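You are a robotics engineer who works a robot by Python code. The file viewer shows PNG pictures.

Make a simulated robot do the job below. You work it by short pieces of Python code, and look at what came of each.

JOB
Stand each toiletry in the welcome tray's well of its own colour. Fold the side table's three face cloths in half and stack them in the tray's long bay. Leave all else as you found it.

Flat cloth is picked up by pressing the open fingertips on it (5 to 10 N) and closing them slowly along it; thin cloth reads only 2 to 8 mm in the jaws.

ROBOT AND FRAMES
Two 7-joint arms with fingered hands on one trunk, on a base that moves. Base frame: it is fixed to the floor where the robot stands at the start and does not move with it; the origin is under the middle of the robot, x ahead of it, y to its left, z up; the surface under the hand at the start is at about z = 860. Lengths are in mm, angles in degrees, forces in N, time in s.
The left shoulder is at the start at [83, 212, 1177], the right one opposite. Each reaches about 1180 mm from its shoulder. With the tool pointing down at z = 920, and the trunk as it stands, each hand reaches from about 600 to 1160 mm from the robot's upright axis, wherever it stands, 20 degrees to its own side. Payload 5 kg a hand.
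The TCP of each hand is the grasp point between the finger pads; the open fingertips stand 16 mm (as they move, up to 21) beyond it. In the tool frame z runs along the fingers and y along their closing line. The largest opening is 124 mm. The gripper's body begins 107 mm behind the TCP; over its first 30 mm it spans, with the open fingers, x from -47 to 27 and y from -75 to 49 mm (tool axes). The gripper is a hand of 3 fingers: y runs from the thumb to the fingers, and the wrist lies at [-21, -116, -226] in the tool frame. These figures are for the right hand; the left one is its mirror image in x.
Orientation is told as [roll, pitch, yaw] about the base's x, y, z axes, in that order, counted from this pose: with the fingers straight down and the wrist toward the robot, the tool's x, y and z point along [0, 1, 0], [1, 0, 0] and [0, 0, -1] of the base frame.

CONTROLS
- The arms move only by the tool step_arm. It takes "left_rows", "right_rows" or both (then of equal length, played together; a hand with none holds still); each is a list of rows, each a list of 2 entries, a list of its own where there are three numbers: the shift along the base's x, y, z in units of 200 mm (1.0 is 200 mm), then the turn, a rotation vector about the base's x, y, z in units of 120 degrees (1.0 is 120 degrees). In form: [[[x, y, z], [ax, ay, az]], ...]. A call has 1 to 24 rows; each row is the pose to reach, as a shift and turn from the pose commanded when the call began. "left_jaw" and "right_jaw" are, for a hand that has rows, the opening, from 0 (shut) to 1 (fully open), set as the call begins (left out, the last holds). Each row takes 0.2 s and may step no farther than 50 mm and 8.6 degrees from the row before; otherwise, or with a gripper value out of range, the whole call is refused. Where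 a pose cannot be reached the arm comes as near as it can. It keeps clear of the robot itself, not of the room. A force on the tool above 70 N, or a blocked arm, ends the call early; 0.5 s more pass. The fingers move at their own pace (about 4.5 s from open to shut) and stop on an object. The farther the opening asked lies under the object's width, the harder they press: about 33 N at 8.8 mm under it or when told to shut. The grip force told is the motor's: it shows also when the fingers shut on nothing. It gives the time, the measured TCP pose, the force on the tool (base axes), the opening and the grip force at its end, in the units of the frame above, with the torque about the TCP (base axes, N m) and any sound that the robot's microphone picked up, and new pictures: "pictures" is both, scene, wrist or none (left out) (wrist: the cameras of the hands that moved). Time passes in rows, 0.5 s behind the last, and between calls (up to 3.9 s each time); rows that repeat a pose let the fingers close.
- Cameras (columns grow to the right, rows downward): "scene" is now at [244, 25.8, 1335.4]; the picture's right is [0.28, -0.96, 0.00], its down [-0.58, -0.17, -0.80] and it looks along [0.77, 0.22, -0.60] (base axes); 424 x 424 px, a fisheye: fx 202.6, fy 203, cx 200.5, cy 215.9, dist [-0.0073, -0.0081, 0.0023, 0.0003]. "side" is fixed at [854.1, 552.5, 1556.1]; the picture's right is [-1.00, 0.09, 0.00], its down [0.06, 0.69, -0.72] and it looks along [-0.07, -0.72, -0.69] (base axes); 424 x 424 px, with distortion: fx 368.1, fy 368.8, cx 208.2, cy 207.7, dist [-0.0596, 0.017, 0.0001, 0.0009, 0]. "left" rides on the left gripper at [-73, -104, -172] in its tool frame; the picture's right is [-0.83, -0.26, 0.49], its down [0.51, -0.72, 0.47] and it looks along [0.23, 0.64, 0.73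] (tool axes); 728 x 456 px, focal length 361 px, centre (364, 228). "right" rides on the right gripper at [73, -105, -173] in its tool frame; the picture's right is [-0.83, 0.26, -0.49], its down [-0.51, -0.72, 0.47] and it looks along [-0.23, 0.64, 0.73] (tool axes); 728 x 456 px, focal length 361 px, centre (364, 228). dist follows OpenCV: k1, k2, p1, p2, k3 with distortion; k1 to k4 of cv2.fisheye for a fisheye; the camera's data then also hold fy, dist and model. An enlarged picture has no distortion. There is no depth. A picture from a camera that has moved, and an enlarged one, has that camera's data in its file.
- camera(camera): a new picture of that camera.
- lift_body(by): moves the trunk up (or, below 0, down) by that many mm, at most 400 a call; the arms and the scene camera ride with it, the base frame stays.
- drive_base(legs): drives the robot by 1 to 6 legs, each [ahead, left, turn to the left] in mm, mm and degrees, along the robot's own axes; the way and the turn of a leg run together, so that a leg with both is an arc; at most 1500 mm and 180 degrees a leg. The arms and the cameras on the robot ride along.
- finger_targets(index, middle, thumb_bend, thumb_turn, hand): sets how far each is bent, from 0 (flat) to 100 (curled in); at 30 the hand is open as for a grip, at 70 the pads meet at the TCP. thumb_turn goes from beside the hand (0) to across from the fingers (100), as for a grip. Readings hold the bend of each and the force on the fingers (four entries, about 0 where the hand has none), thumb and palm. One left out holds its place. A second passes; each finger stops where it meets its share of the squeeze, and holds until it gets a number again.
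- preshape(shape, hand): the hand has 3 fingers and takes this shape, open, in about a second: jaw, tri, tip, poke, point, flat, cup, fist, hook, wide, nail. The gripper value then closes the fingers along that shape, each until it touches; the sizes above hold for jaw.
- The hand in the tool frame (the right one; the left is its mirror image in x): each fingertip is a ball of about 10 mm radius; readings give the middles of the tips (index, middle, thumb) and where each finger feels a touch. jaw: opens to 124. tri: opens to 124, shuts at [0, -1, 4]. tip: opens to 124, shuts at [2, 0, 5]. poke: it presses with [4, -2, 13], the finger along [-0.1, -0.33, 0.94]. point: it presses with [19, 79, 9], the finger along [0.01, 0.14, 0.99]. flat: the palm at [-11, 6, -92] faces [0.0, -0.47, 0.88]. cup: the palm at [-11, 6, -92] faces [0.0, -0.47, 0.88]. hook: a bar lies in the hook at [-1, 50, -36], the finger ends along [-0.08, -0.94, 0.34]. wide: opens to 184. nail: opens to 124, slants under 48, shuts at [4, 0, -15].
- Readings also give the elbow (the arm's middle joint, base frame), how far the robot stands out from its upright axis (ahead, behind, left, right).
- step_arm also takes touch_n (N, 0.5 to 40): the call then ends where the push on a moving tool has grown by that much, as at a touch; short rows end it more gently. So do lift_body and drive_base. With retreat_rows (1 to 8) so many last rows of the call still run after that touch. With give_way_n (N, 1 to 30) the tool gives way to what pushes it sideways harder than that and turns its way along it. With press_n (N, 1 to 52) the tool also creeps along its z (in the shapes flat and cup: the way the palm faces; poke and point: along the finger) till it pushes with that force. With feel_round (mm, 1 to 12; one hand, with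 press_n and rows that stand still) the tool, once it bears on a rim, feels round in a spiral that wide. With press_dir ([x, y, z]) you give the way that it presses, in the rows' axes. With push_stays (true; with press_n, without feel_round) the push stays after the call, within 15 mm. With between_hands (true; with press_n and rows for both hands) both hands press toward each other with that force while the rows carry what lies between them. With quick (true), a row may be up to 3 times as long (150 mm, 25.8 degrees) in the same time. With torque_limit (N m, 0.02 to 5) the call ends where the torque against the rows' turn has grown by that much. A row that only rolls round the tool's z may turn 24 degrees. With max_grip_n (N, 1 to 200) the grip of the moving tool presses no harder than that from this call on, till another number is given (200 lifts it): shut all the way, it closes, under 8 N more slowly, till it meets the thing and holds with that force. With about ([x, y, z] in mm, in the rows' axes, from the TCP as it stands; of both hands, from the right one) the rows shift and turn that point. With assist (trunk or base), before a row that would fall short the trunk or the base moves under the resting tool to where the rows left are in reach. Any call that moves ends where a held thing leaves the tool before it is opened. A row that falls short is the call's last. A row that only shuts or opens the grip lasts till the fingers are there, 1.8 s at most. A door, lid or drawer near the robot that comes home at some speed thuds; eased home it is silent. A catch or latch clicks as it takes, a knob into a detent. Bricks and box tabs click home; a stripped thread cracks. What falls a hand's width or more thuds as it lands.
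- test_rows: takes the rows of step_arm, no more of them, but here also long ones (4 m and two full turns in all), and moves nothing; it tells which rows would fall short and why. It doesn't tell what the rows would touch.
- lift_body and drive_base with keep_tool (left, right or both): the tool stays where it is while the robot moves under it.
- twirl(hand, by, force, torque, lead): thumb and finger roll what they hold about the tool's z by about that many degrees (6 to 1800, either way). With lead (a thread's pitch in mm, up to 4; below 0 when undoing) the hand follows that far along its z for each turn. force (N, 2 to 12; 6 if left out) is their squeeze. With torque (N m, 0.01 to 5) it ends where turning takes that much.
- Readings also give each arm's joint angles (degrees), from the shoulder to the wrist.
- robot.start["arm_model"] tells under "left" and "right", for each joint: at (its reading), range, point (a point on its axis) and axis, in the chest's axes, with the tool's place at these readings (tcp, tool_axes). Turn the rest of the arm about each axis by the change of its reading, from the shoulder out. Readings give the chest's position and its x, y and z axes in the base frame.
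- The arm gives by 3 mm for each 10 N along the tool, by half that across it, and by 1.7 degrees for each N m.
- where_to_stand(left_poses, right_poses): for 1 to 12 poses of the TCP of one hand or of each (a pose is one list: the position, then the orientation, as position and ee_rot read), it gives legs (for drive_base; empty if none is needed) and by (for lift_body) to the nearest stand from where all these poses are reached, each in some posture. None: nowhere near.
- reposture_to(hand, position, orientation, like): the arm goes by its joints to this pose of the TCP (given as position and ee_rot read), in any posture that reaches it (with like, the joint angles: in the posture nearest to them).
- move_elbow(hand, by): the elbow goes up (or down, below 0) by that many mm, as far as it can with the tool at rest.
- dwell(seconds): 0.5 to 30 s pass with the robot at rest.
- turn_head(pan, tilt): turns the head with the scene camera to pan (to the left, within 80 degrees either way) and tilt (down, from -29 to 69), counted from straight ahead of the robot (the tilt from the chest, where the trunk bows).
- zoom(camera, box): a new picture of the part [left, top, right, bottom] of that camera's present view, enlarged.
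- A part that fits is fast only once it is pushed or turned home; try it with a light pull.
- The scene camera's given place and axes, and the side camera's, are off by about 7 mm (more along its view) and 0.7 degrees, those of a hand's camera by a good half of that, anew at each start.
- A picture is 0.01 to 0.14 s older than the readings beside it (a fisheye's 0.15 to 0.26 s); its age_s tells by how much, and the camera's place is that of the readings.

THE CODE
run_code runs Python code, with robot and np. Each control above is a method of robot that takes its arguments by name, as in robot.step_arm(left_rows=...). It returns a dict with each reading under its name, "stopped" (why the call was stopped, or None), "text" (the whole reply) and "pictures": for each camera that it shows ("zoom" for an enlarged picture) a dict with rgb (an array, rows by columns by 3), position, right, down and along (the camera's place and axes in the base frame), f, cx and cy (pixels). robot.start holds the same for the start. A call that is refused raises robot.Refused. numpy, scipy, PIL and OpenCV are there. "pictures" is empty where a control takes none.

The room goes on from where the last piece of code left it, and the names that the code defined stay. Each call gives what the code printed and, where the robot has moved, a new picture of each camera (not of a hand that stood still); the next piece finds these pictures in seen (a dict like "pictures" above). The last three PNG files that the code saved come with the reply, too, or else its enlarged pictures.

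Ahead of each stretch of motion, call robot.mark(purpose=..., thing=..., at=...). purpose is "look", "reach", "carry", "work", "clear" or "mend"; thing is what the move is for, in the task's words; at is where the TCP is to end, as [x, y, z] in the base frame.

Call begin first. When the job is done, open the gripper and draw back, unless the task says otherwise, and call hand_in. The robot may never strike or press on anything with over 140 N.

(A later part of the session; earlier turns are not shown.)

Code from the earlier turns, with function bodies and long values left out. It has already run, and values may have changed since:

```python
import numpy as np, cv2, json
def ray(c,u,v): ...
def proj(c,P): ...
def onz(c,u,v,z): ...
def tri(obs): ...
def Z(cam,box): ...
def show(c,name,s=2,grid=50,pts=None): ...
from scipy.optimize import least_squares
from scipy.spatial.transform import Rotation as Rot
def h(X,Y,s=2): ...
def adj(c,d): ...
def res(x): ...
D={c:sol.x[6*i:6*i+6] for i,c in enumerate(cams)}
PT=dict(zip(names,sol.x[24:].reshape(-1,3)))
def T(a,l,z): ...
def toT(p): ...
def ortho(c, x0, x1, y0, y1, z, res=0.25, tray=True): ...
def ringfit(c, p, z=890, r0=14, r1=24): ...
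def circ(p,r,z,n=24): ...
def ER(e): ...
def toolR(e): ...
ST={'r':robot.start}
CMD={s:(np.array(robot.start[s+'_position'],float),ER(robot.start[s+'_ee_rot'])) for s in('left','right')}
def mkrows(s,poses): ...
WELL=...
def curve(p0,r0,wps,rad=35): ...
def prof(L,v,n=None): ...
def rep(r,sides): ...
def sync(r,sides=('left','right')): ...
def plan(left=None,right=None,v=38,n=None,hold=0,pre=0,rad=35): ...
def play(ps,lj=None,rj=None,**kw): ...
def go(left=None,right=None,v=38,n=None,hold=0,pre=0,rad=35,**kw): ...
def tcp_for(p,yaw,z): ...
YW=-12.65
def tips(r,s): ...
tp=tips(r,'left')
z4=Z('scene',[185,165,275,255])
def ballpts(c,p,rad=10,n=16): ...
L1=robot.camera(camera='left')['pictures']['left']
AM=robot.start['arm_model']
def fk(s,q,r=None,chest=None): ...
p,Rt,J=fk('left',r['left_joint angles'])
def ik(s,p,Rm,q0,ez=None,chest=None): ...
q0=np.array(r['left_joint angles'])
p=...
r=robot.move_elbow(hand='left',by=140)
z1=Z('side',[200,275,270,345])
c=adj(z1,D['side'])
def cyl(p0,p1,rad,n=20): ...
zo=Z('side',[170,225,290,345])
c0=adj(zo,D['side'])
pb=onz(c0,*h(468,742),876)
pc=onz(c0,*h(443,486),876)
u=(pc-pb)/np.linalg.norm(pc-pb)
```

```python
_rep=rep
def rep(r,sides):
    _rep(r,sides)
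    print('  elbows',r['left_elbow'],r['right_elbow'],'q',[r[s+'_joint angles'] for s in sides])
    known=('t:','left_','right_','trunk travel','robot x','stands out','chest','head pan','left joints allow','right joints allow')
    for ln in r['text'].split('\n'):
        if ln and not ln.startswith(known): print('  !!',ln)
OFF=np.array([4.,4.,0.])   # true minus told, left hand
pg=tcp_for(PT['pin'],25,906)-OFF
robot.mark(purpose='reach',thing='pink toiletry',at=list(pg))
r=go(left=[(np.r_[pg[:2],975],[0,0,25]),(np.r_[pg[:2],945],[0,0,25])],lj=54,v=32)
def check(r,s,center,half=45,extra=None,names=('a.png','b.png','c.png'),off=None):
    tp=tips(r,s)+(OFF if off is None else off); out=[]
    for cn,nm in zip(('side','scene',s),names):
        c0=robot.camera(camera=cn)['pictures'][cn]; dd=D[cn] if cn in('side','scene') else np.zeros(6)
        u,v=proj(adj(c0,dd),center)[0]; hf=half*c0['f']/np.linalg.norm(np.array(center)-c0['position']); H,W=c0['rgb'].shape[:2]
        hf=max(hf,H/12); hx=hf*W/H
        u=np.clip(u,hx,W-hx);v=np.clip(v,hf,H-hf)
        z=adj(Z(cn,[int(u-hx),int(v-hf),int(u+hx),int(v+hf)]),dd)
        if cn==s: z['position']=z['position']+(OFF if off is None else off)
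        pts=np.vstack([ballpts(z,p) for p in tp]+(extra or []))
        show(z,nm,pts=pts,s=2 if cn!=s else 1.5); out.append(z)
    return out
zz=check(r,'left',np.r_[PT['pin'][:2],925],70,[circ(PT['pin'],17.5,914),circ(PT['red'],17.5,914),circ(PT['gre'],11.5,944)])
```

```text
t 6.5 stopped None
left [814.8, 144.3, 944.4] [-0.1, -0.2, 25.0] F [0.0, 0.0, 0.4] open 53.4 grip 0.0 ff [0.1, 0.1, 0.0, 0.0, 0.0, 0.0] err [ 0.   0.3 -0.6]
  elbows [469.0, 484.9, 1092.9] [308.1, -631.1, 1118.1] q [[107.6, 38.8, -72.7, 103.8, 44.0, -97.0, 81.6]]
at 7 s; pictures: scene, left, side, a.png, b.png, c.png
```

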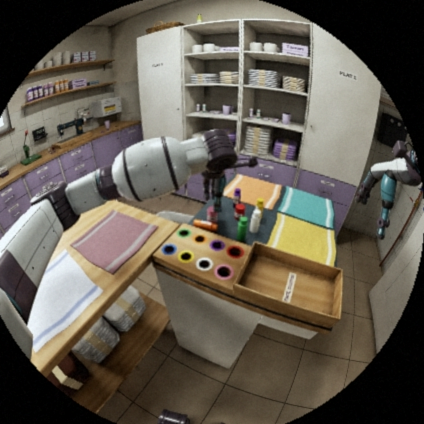

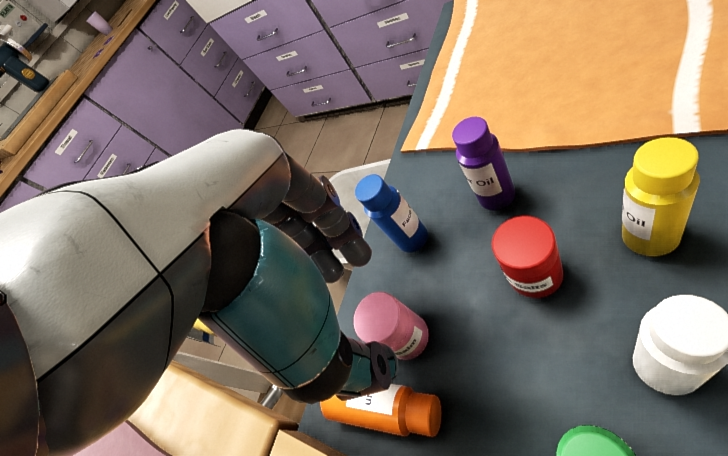

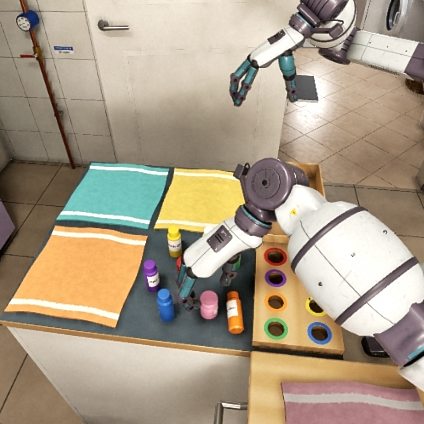

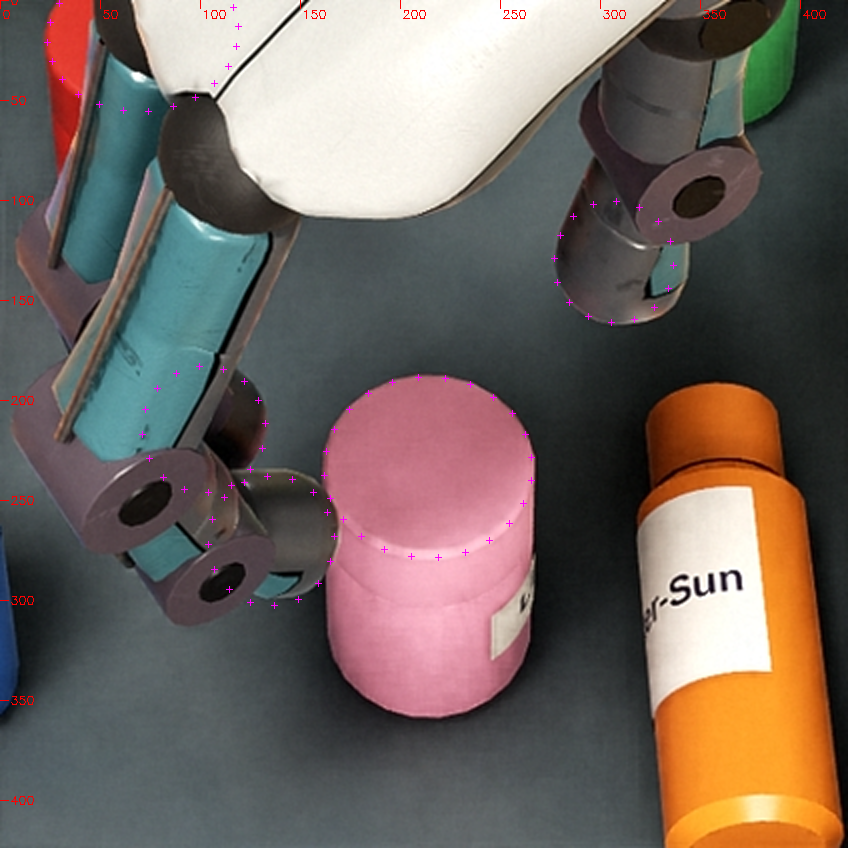

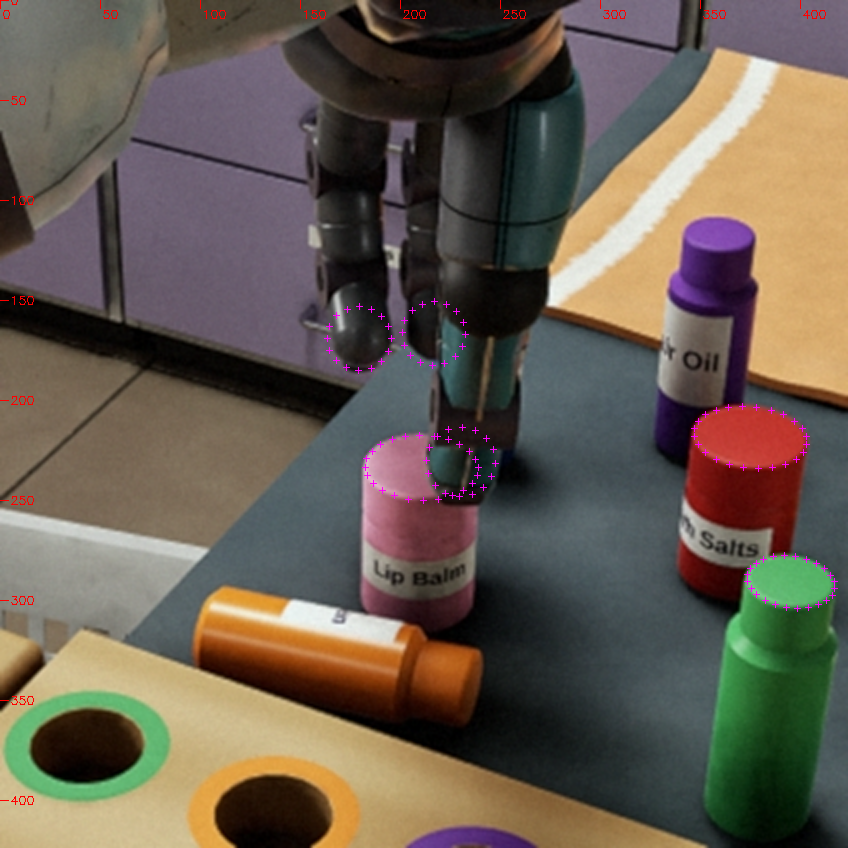

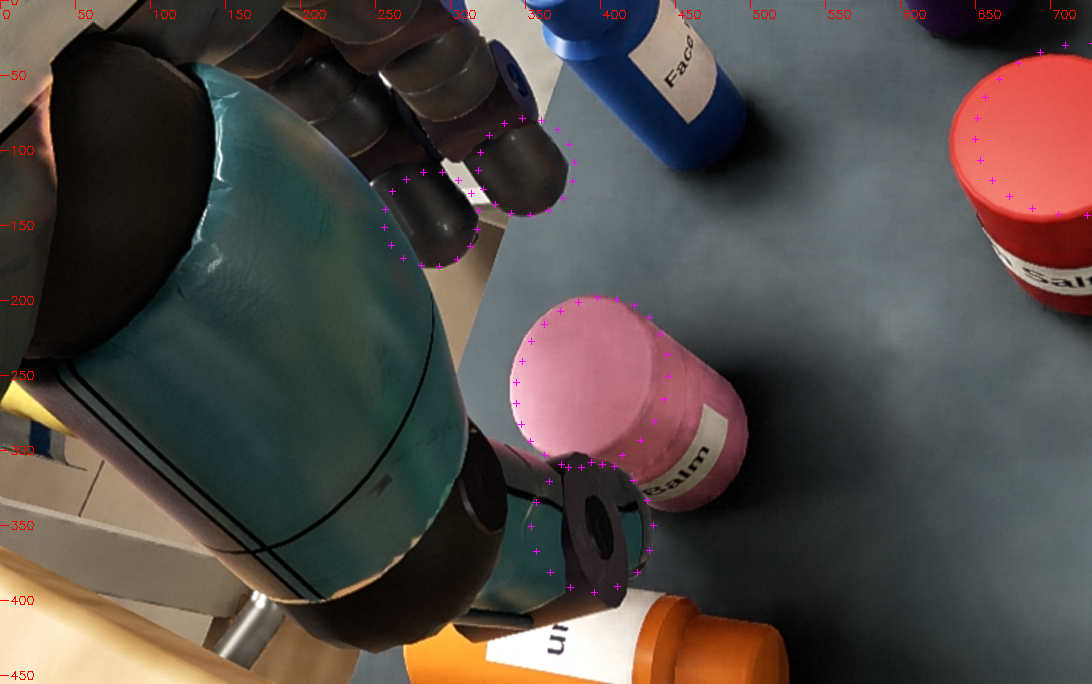

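```python
r=go(left=[(pg,[0,0,25])],n=4)
r=play({'left':[CMD['left']]},lj=0,max_grip_n=12)
print(r['text'])
zz=check(r,'left',np.r_[PT['pin'][:2],900],60,[circ(PT['pin'],17.5,914),circ(PT['pin'],17.5,864)])
```

```text
t 7.7 stopped None
left [815.1, 144.3, 905.9] [-0.1, -0.1, 24.9] F [-0.1, 0.0, 0.2] open 53.4 grip 0.0 ff [0.0, 0.0, 0.0, 0.0, 0.1, 0.1] err [ 0.3  0.3 -0.1]
  elbows [464.0, 485.0, 1073.0] [308.1, -631.1, 1118.1] q [[104.7, 38.8, -73.5, 103.5, 41.4, -94.9, 82.4]]
t 9.5 stopped None
left [814.9, 144.3, 906.1] [-0.1, -0.1, 25.0] F [0.0, -0.1, 0.1] open 27.1 grip 12.2 ff [5.5, 3.6, 0.0, 0.1, 10.3, 0.0] err [0.1 0.3 0.1]
  elbows [464.0, 485.0, 1073.0] [308.1, -631.1, 1118.1] q [[104.7, 38.8, -73.5, 103.5, 41.4, -94.9, 82.5]]
t: 9.5
left_position: [814.9, 144.3, 906.1]
left_ee_rot: [-0.1, -0.1, 25.0]
left_contact_force: [0.0, -0.1, 0.1]
left_mean force: [-0.08, 0.03, 0.21]
left_moment: [0.0, 0.0, 0.0]
left_opening: 27.1
left_grip_force: 12.2
left_shape: jaw
left_bend: [62.0, 62.0, 61.0, 100.0]
left_finger forces: [5.5, 3.6, 0.0, 0.1, 10.3, 0.0]
left_fingertips: [[-9.3, 21.9, 4.9], [15.8, 22.6, 4.8], [0.2, -25.5, 3.6]]
left_touch: [[-3.9, 16.2, 5.1], [11.1, 15.7, 4.5], [1.9, -18.1, 3.6]]
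left_joint angles: [104.7, 38.8, -73.5, 103.5, 41.4, -94.9, 82.5]
left_elbow: [464.0, 485.0, 1073.0]
right_position: [630.8, -283.1, 1112.4]
right_ee_rot: [0.0, -0.5, 0.3]
right_contact_force: [-0.1, -0.2, 0.3]
right_mean force: [-0.02, -0.17, 0.13]
right_moment: [0.02, 0.01, 0.01]
right_opening: 123.7
right_grip_force: 0.0
right_shape: jaw
right_bend: [30.0, 30.0, 30.0, 97.0]
right_finger forces: [0.1, 0.1, 0.1, 0.0, 0.0, 0.0]
right_fingertips: [[8.9, 72.0, 3.4], [-15.4, 72.1, 4.8], [0.6, -71.9, 1.7]]
right_joint angles: [100.3, 64.0, -41.2, 128.1, -111.5, 97.9, -128.0]
right_elbow: [308.1, -631.1, 1118.1]
left joints allow a turn about the tool's z of: [240.0, -100.0]
trunk travel left (down, up): [-372.0, 192.0]
robot x, y, heading: [-0.4, -1.1, -0.2]
stands out: [880.0, 280.0, 570.0, 720.0]
chest position: [66.2, 0.2, 1187.1]
chest axes: [[0.853, 0.0, -0.522], [0.0, 1.0, 0.0], [0.522, 0.0, 0.853]]
head pan, tilt: [16.0, 37.1]
at 10 s; pictures: scene, left, side, a.png, b.png, c.png
```

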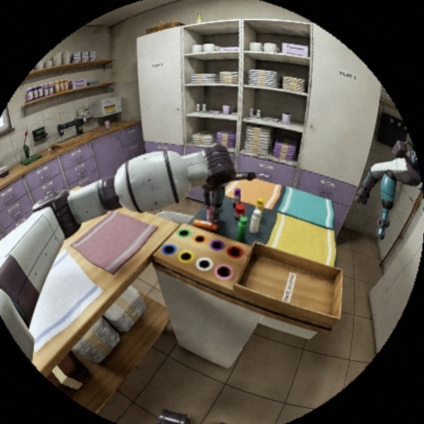

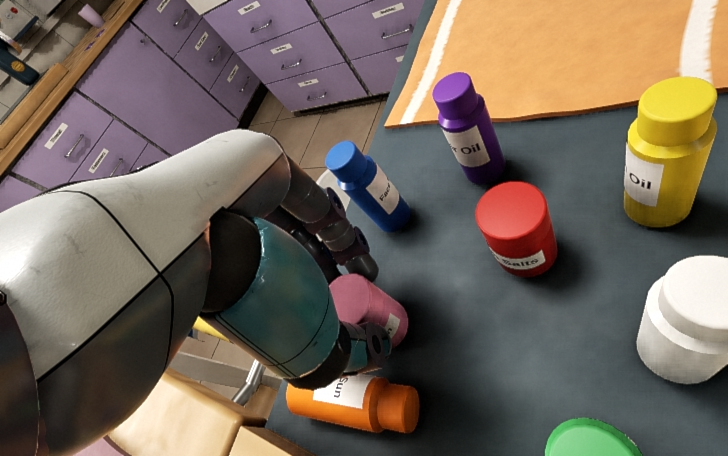

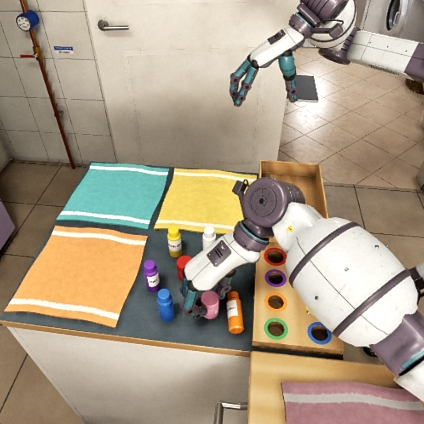

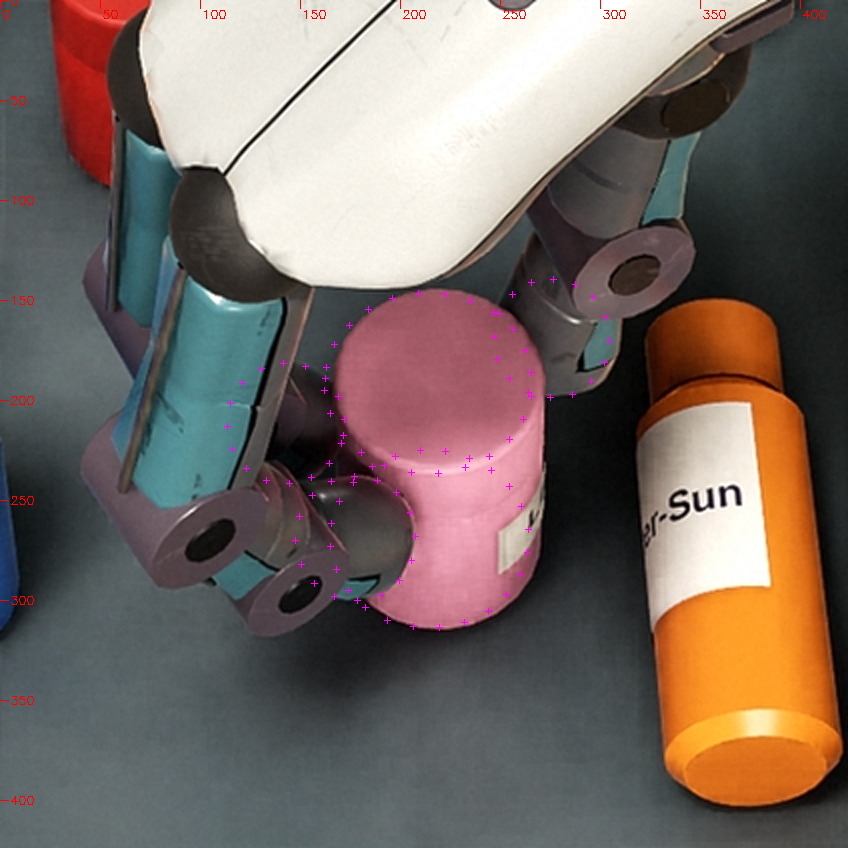

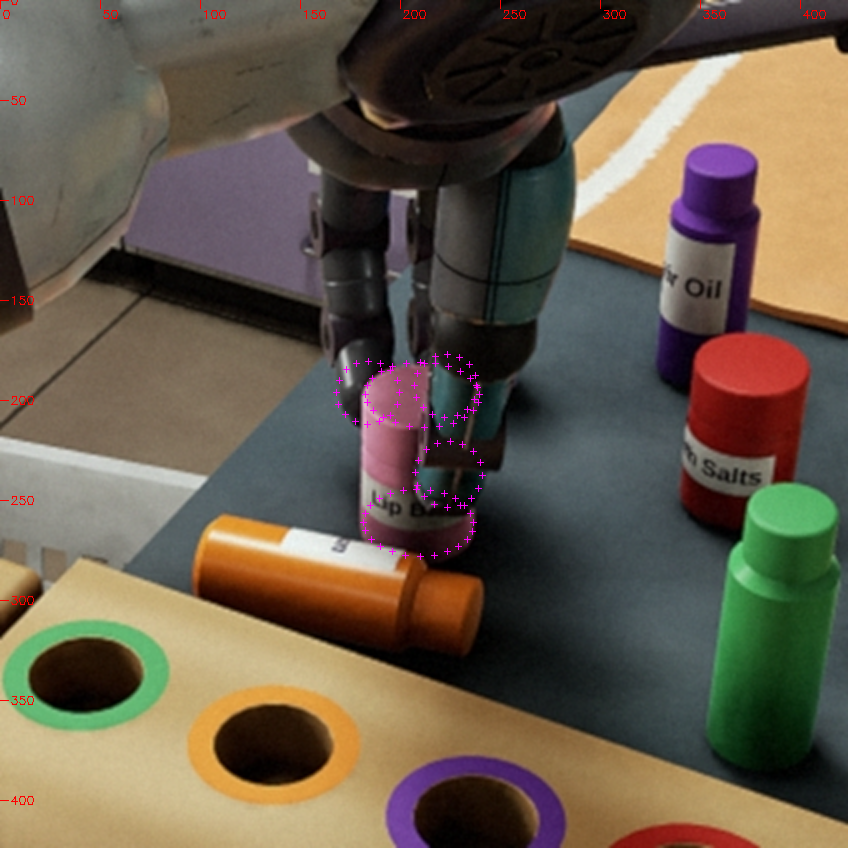

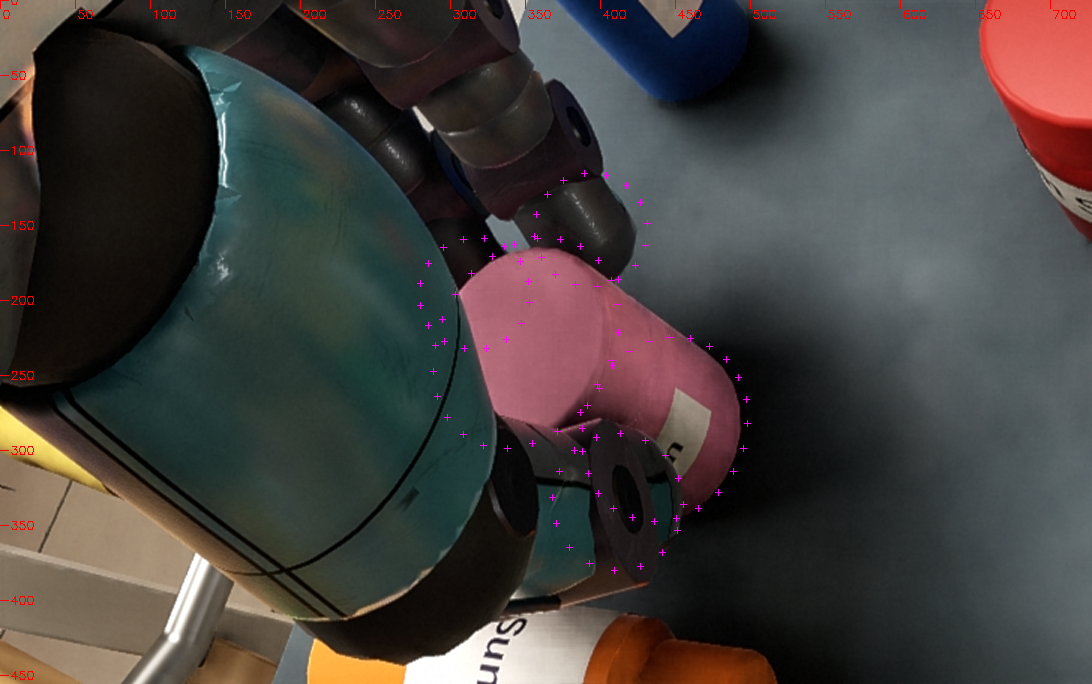

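```python
def inhand(r,s='left'):
    t=np.array(r[s+'_fingertips'])[:,:2]
    o=least_squares(lambda x:np.linalg.norm(t-x[:2],axis=1)-x[2],[3,0,24]); return o.x
ih=inhand(ST['r']);print(ih)
def over(k,yaw,z,ih,off=None): return np.r_[WELL[k][:2],z]-toolR([0,0,yaw])@np.r_[ih[:2],0]-(OFF if off is None else off)
pw=over('pin',YW,940,ih)
robot.mark(purpose='carry',thing='pink toiletry',at=list(pw-[0,0,29]))
r=go(left=[(np.r_[pg[:2],975],[0,0,25]),(np.r_[pw[:2],975],[0,0,YW]),(pw,[0,0,YW])],v=34)
def held(r,ih,s='left',off=None): return np.array(r[s+'_position'])+toolR(r[s+'_ee_rot'])@np.r_[ih[:2],0]+(OFF if off is None else off)
hp=held(r,ih); print(hp,WELL['pin'],inhand(r))
zz=check(r,'left',np.r_[WELL['pin'][:2],910],60,[circ(hp,17.5,hp[2]+8),circ(hp,17.5,hp[2]-42),circ(WELL['pin'],27,890),circ(WELL['red'],19,890),circ(WELL['whi'],16,890)])
```

```text
[ 3.8736336  -0.111719   25.65268788]
t 12.5 stopped None
left [568.0, 52.9, 939.6] [0.1, -0.1, -12.8] F [0.0, -0.1, -0.4] open 26.3 grip 12.1 ff [6.6, 3.9, 0.1, 0.0, 10.4, 0.0] err [-0.6 -0.1 -0.4]
  elbows [426.0, 532.0, 1077.1] [308.0, -631.9, 1119.0] q [[103.2, 45.9, -72.7, 138.7, 48.4, -92.3, 72.8]]
[572.74924234  60.7021193  939.60656577] [573.33612164  60.81867823 890.        ] [ 5.48014184 -0.91170213 25.93121355]
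at 13 s; pictures: scene, left, side, a.png, b.png, c.png
```

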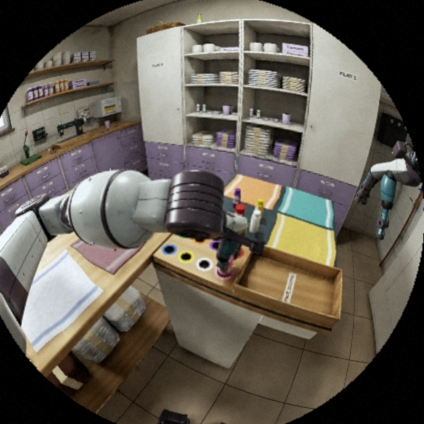

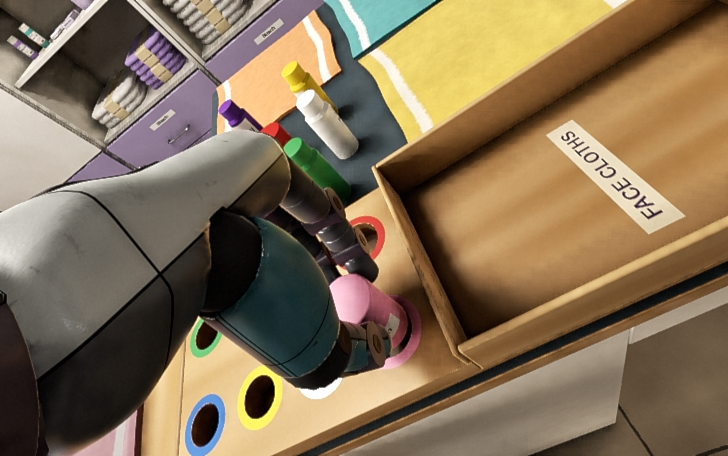

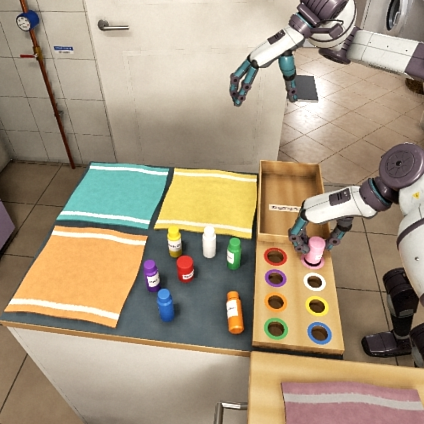

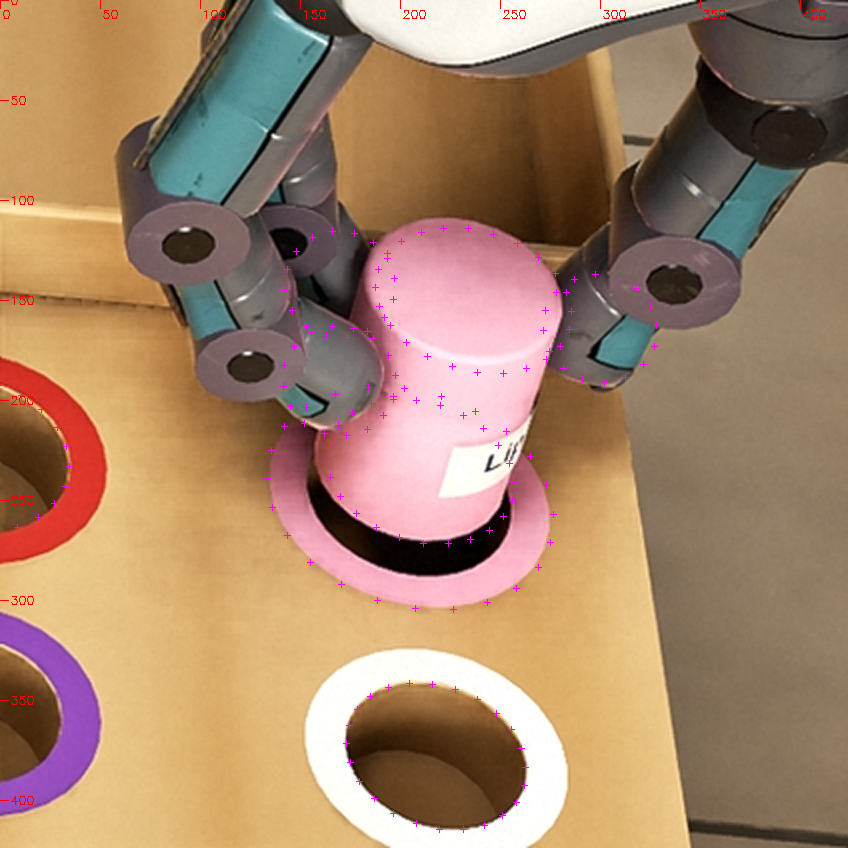

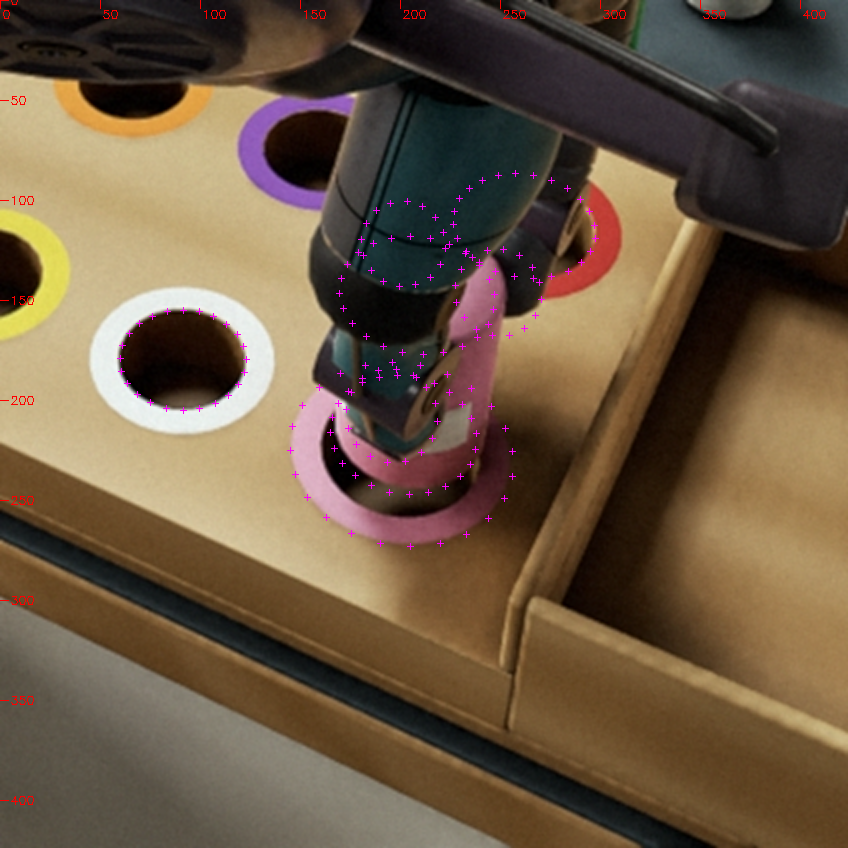

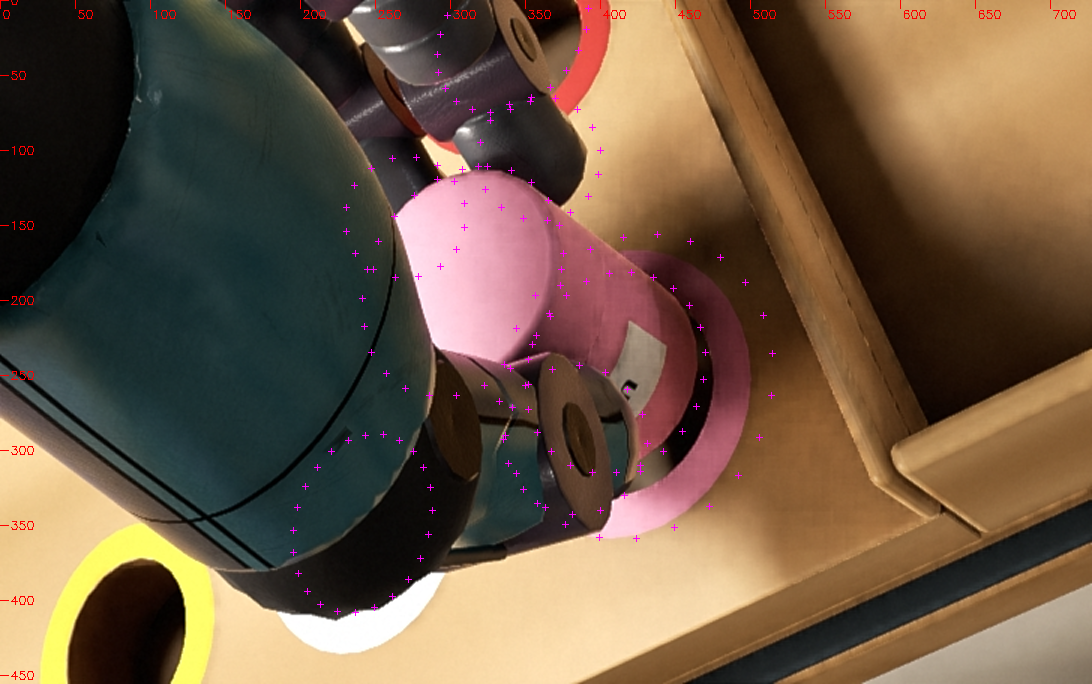

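```python
r=go(left=[(np.r_[pw[:2]+[0.3,0.5],908],[0,0,YW])],n=7,touch_n=4)
```

```text
t 14.5 stopped stopped in row 7 (left hand): the force on the tool changed by as much as was asked; the commanded pose now lies on the row's line, as far along as the tool got
left [568.4, 53.7, 913.8] [0.1, -0.1, -12.7] F [-0.1, 0.3, 1.3] open 26.3 grip 12.2 ff [6.8, 4.1, 0.1, 0.1, 10.8, 0.0] err [0. 0. 0.]
  elbows [419.8, 535.0, 1065.1] [308.0, -631.9, 1119.0] q [[101.4, 46.4, -74.9, 138.5, 45.2, -90.5, 73.1]]
  !! stopped in row 7 (left hand): the force on the tool changed by as much as was asked; the commanded pose now lies on the row's line, as far along as the tool got
at 15 s; pictures: scene, left, side
```

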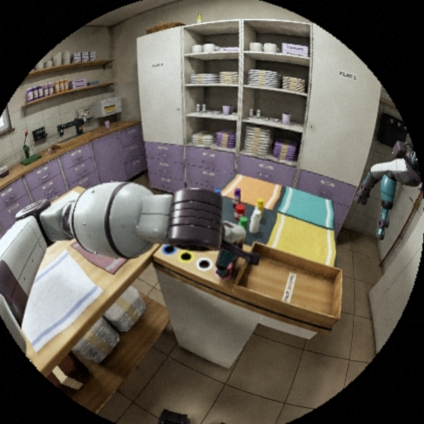

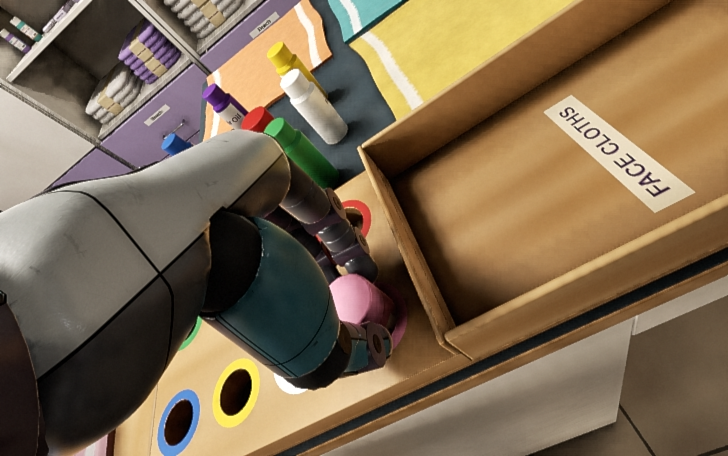

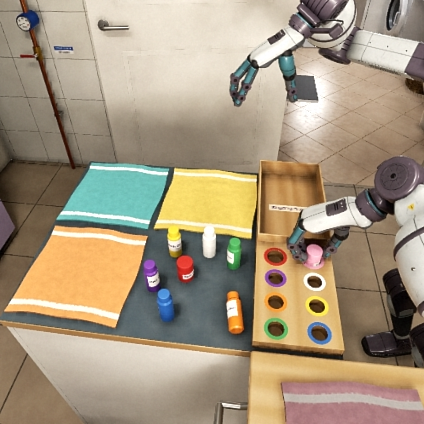

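```python
def on_tool_plane(c,X,Y,pos,e,xt,s=2):
    o,d=ray(c,*h(X,Y,s));Rm=toolR(e);o=Rm.T@(o-pos);d=Rm.T@d;return o+d*(xt-o[0])/d[0]
pos=np.array([568.0,52.9,939.6])+OFF; e=[0.1,-0.1,-12.8]
for nm,X,Y,xt in[('thumb dist',672,285,12),('thumb mid',790,131,13),('mid dist',250,366,26),('mid prox',188,245,27),('thumb tip',603,387,0),('mid tip pad',381,375,16)]:
    print(nm,on_tool_plane(zz[0],X,Y,pos,e,xt).round(1))
print(ST['r']['left_fingertips'])
# well floor check
z=adj(Z('side',[280,215,350,285]),D['side'])
show(z,'a.png',pts=np.vstack([circ(WELL['pin'],17.5,921),circ(WELL['pin'],19,890)]))
```

```text
thumb dist [ 12.  -30.7 -25.6]
thumb mid [ 13.  -40.5 -68.2]
mid dist [26.  41.4 -9.1]
mid prox [ 27.   57.4 -40.8]
thumb tip [  0.  -29.4  17.3]
mid tip pad [16.  15.5  1.5]
[[-9.0, 20.6, 5.5], [16.5, 22.0, 3.8], [-1.8, -25.8, 3.0]]
at 15 s; pictures: a.png
```

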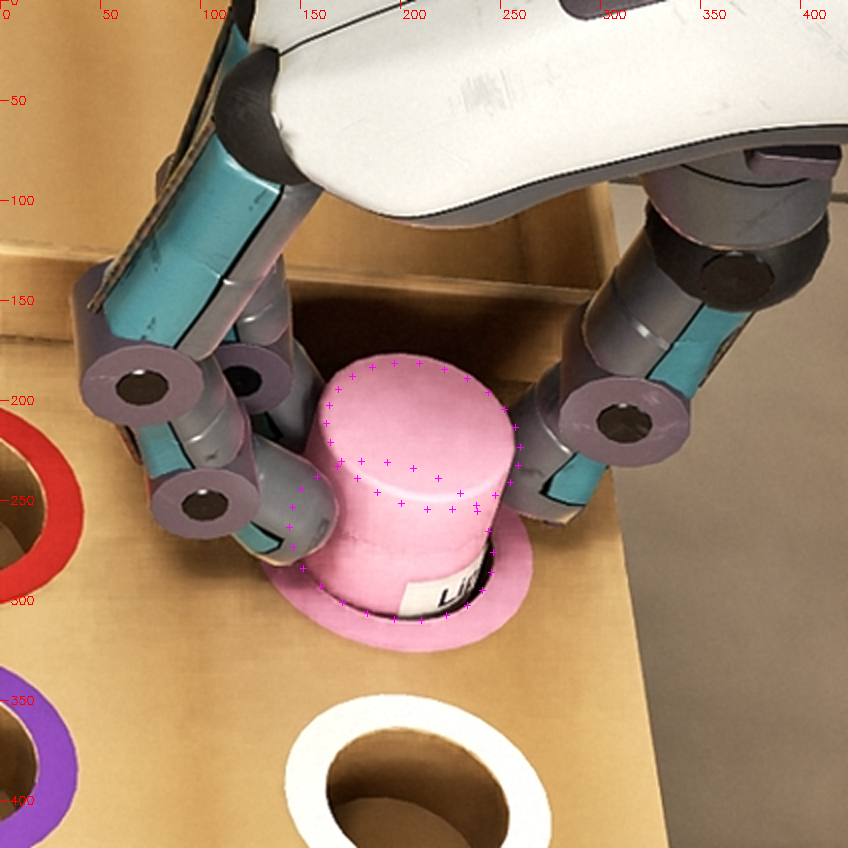

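```python
p=CMD['left'][0].copy()
robot.mark(purpose='clear',thing='pink toiletry',at=list(p+[0,0,45]))
r=play({'left':[CMD['left']]},lj=42)
u_or=(pc-pb)/np.linalg.norm(pc-pb); yaw_o=np.degrees(np.arctan2(-u_or[1],-u_or[0]))-90
E_o=[33,0,yaw_o]; print(yaw_o)
po=pb+52*u_or; po[2]=883; po=po+np.array([1.5,0,0])-OFF
print(po)
ps=plan(left=[(p+[0,0,55],[0,0,YW]),(po+[0,0,85],E_o),(po+[0,0,42],E_o)],v=34)
print(robot.test_rows(left_rows=mkrows('left',ps['left']+[(po,ER(E_o))]))['text'])
robot.mark(purpose='reach',thing='orange toiletry (lying)',at=list(po))
r=play(ps)
oc=cyl(pb+3*u_or,pb+63*u_or,14.5)
zz=check(r,'left',po+[0,0,15],60,[oc])
```

```text
t 15.9 stopped None
left [568.4, 53.3, 913.4] [0.1, -0.1, -12.7] F [-0.1, 0.0, 0.1] open 40.8 grip 0.0 ff [0.0, 0.0, 0.0, 0.0, 0.0, 0.0] err [ 0.  -0.4 -0.4]
  elbows [420.1, 534.1, 1065.2] [308.0, -631.9, 1119.0] q [[101.4, 46.4, -74.9, 138.5, 45.1, -90.4, 73.1]]
-3.465094767612939
[763.79382775 150.44191609 883.        ]
every row is in reach
left fingertips at the last pose, as now bent (base frame): [[795.0, 144.0, 874.0], [796.0, 165.0, 887.0], [732.0, 154.0, 880.0]]
t 18.6 stopped None
left [764.2, 150.6, 925.0] [33.0, 0.1, -3.6] F [-0.4, 0.4, -0.7] open 40.7 grip 0.0 ff [0.0, 0.1, 0.0, 0.0, 0.1, 0.0] err [0.4 0.2 0. ]
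  elbows [486.0, 467.0, 1125.9] [307.0, -632.0, 1120.1] q [[113.6, 36.5, -87.2, 110.5, 36.7, -102.3, 53.4]]
at 19 s; pictures: scene, left, side, a.png, b.png, c.png
```

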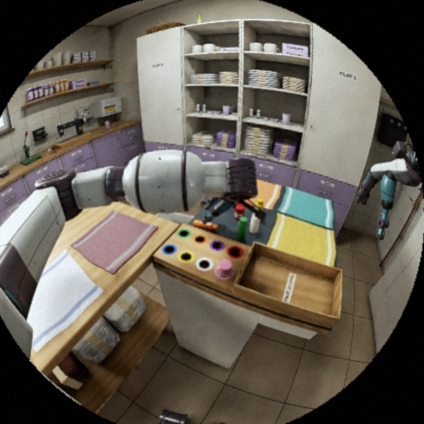

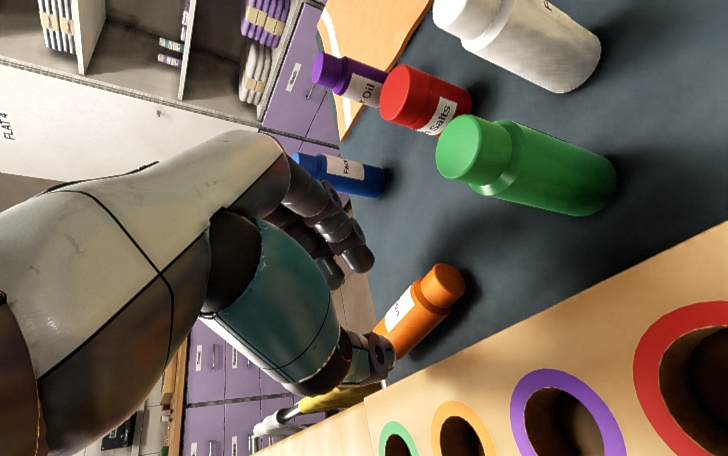

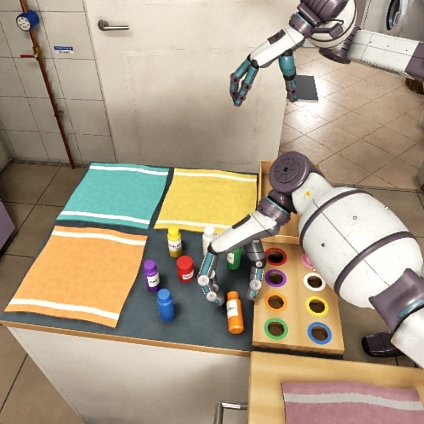

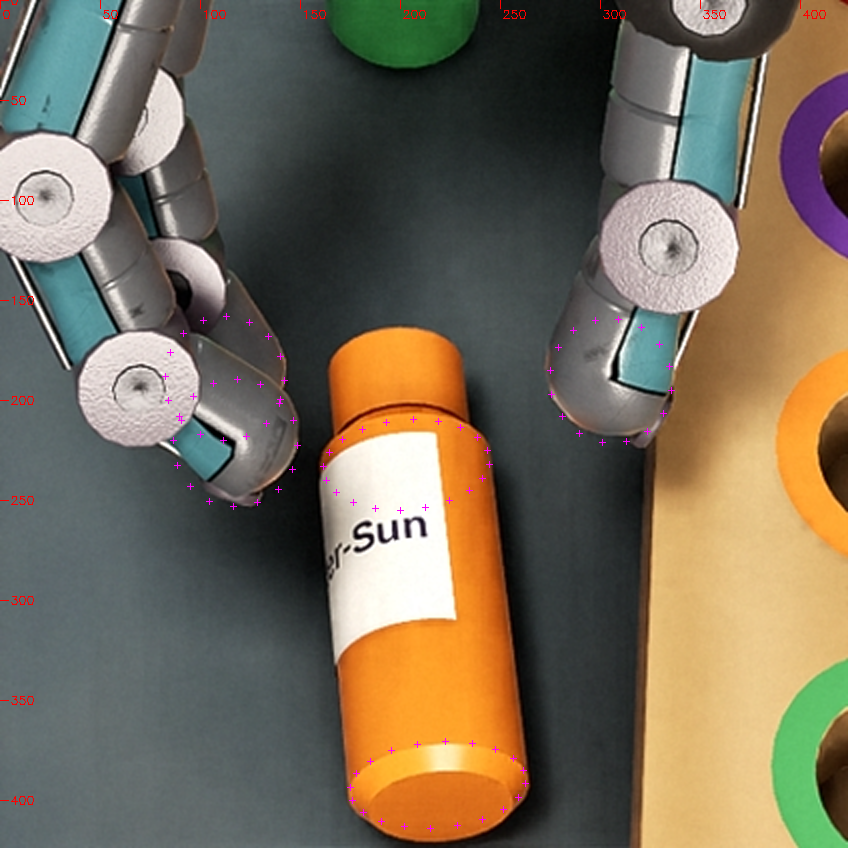

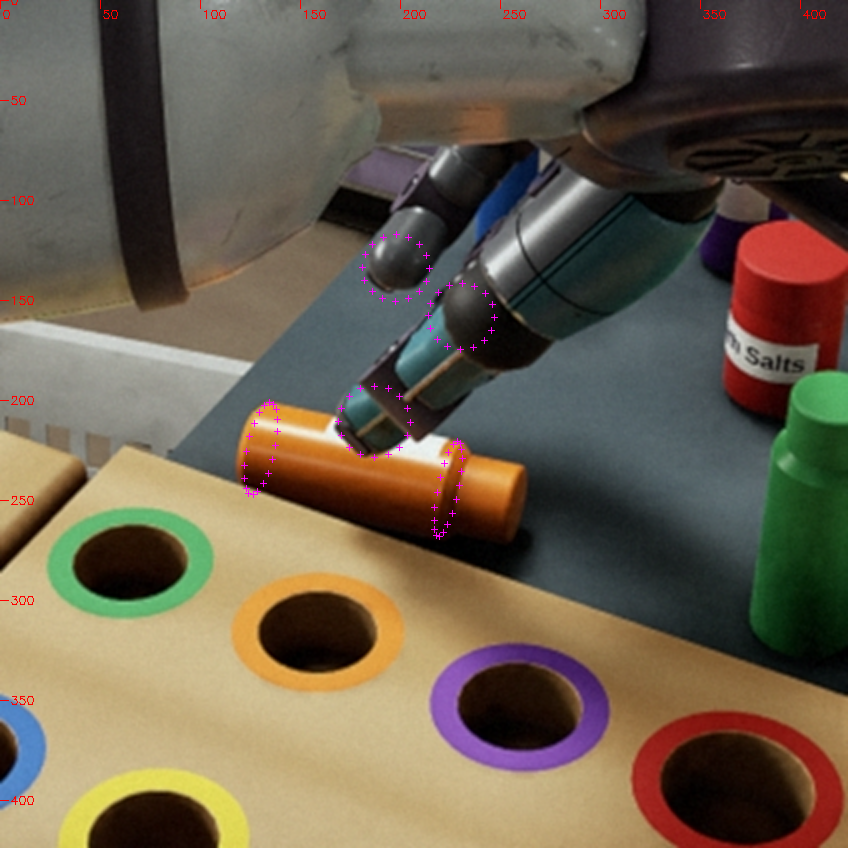

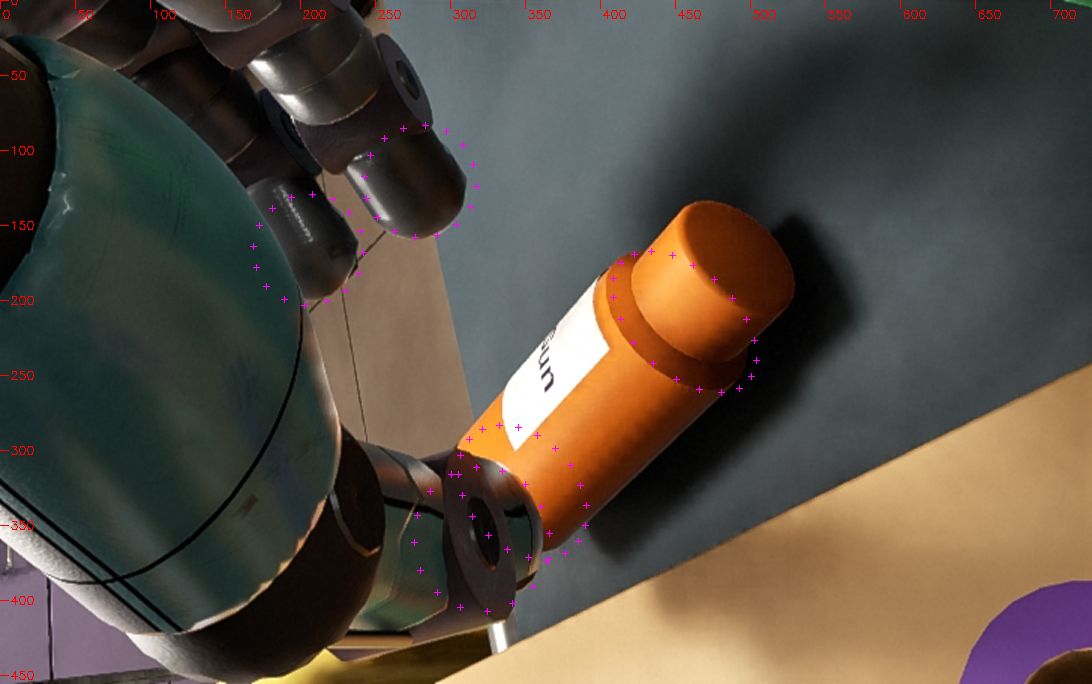

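```python
r=go(left=[(po+[0,0,-0.5],E_o)],n=7,lj=35,touch_n=3)
if not r['stopped'] or r['left_position'][2]<886:
    r=play({'left':[CMD['left']]},lj=0,max_grip_n=12)
    print(r['left_fingertips'],r.get('left_touch'))
zz=check(r,'left',po+[0,0,5],60,[oc])
```

```text
t 20.9 stopped None
left [764.5, 149.9, 883.1] [32.9, 0.2, -3.6] F [1.1, 0.0, 0.7] open 36.4 grip 0.1 ff [0.0, 0.0, 0.0, 0.0, 2.5, 0.0] err [ 0.7 -0.5  0.6]
  elbows [484.0, 464.8, 1106.1] [308.0, -632.1, 1118.9] q [[111.2, 36.2, -89.0, 109.6, 34.2, -100.3, 55.1]]
t 22.6 stopped None
left [764.2, 150.2, 882.7] [33.0, 0.1, -3.6] F [-0.5, 0.5, -0.5] open 21.8 grip 11.3 ff [7.7, 3.3, 0.0, 0.0, 10.9, 0.0] err [ 0.4 -0.2  0.2]
  elbows [483.9, 466.0, 1105.9] [308.0, -632.1, 1118.9] q [[111.2, 36.3, -89.1, 109.7, 34.1, -100.3, 55.1]]
[[-8.3, 19.6, 5.2], [14.6, 15.0, 3.9], [0.4, -25.4, 3.7]] [[-9.4, 12.1, 5.2], [11.2, 10.7, 9.3], [-1.0, -17.6, 4.9]]
at 23 s; pictures: scene, left, side, a.png, b.png, c.png
```

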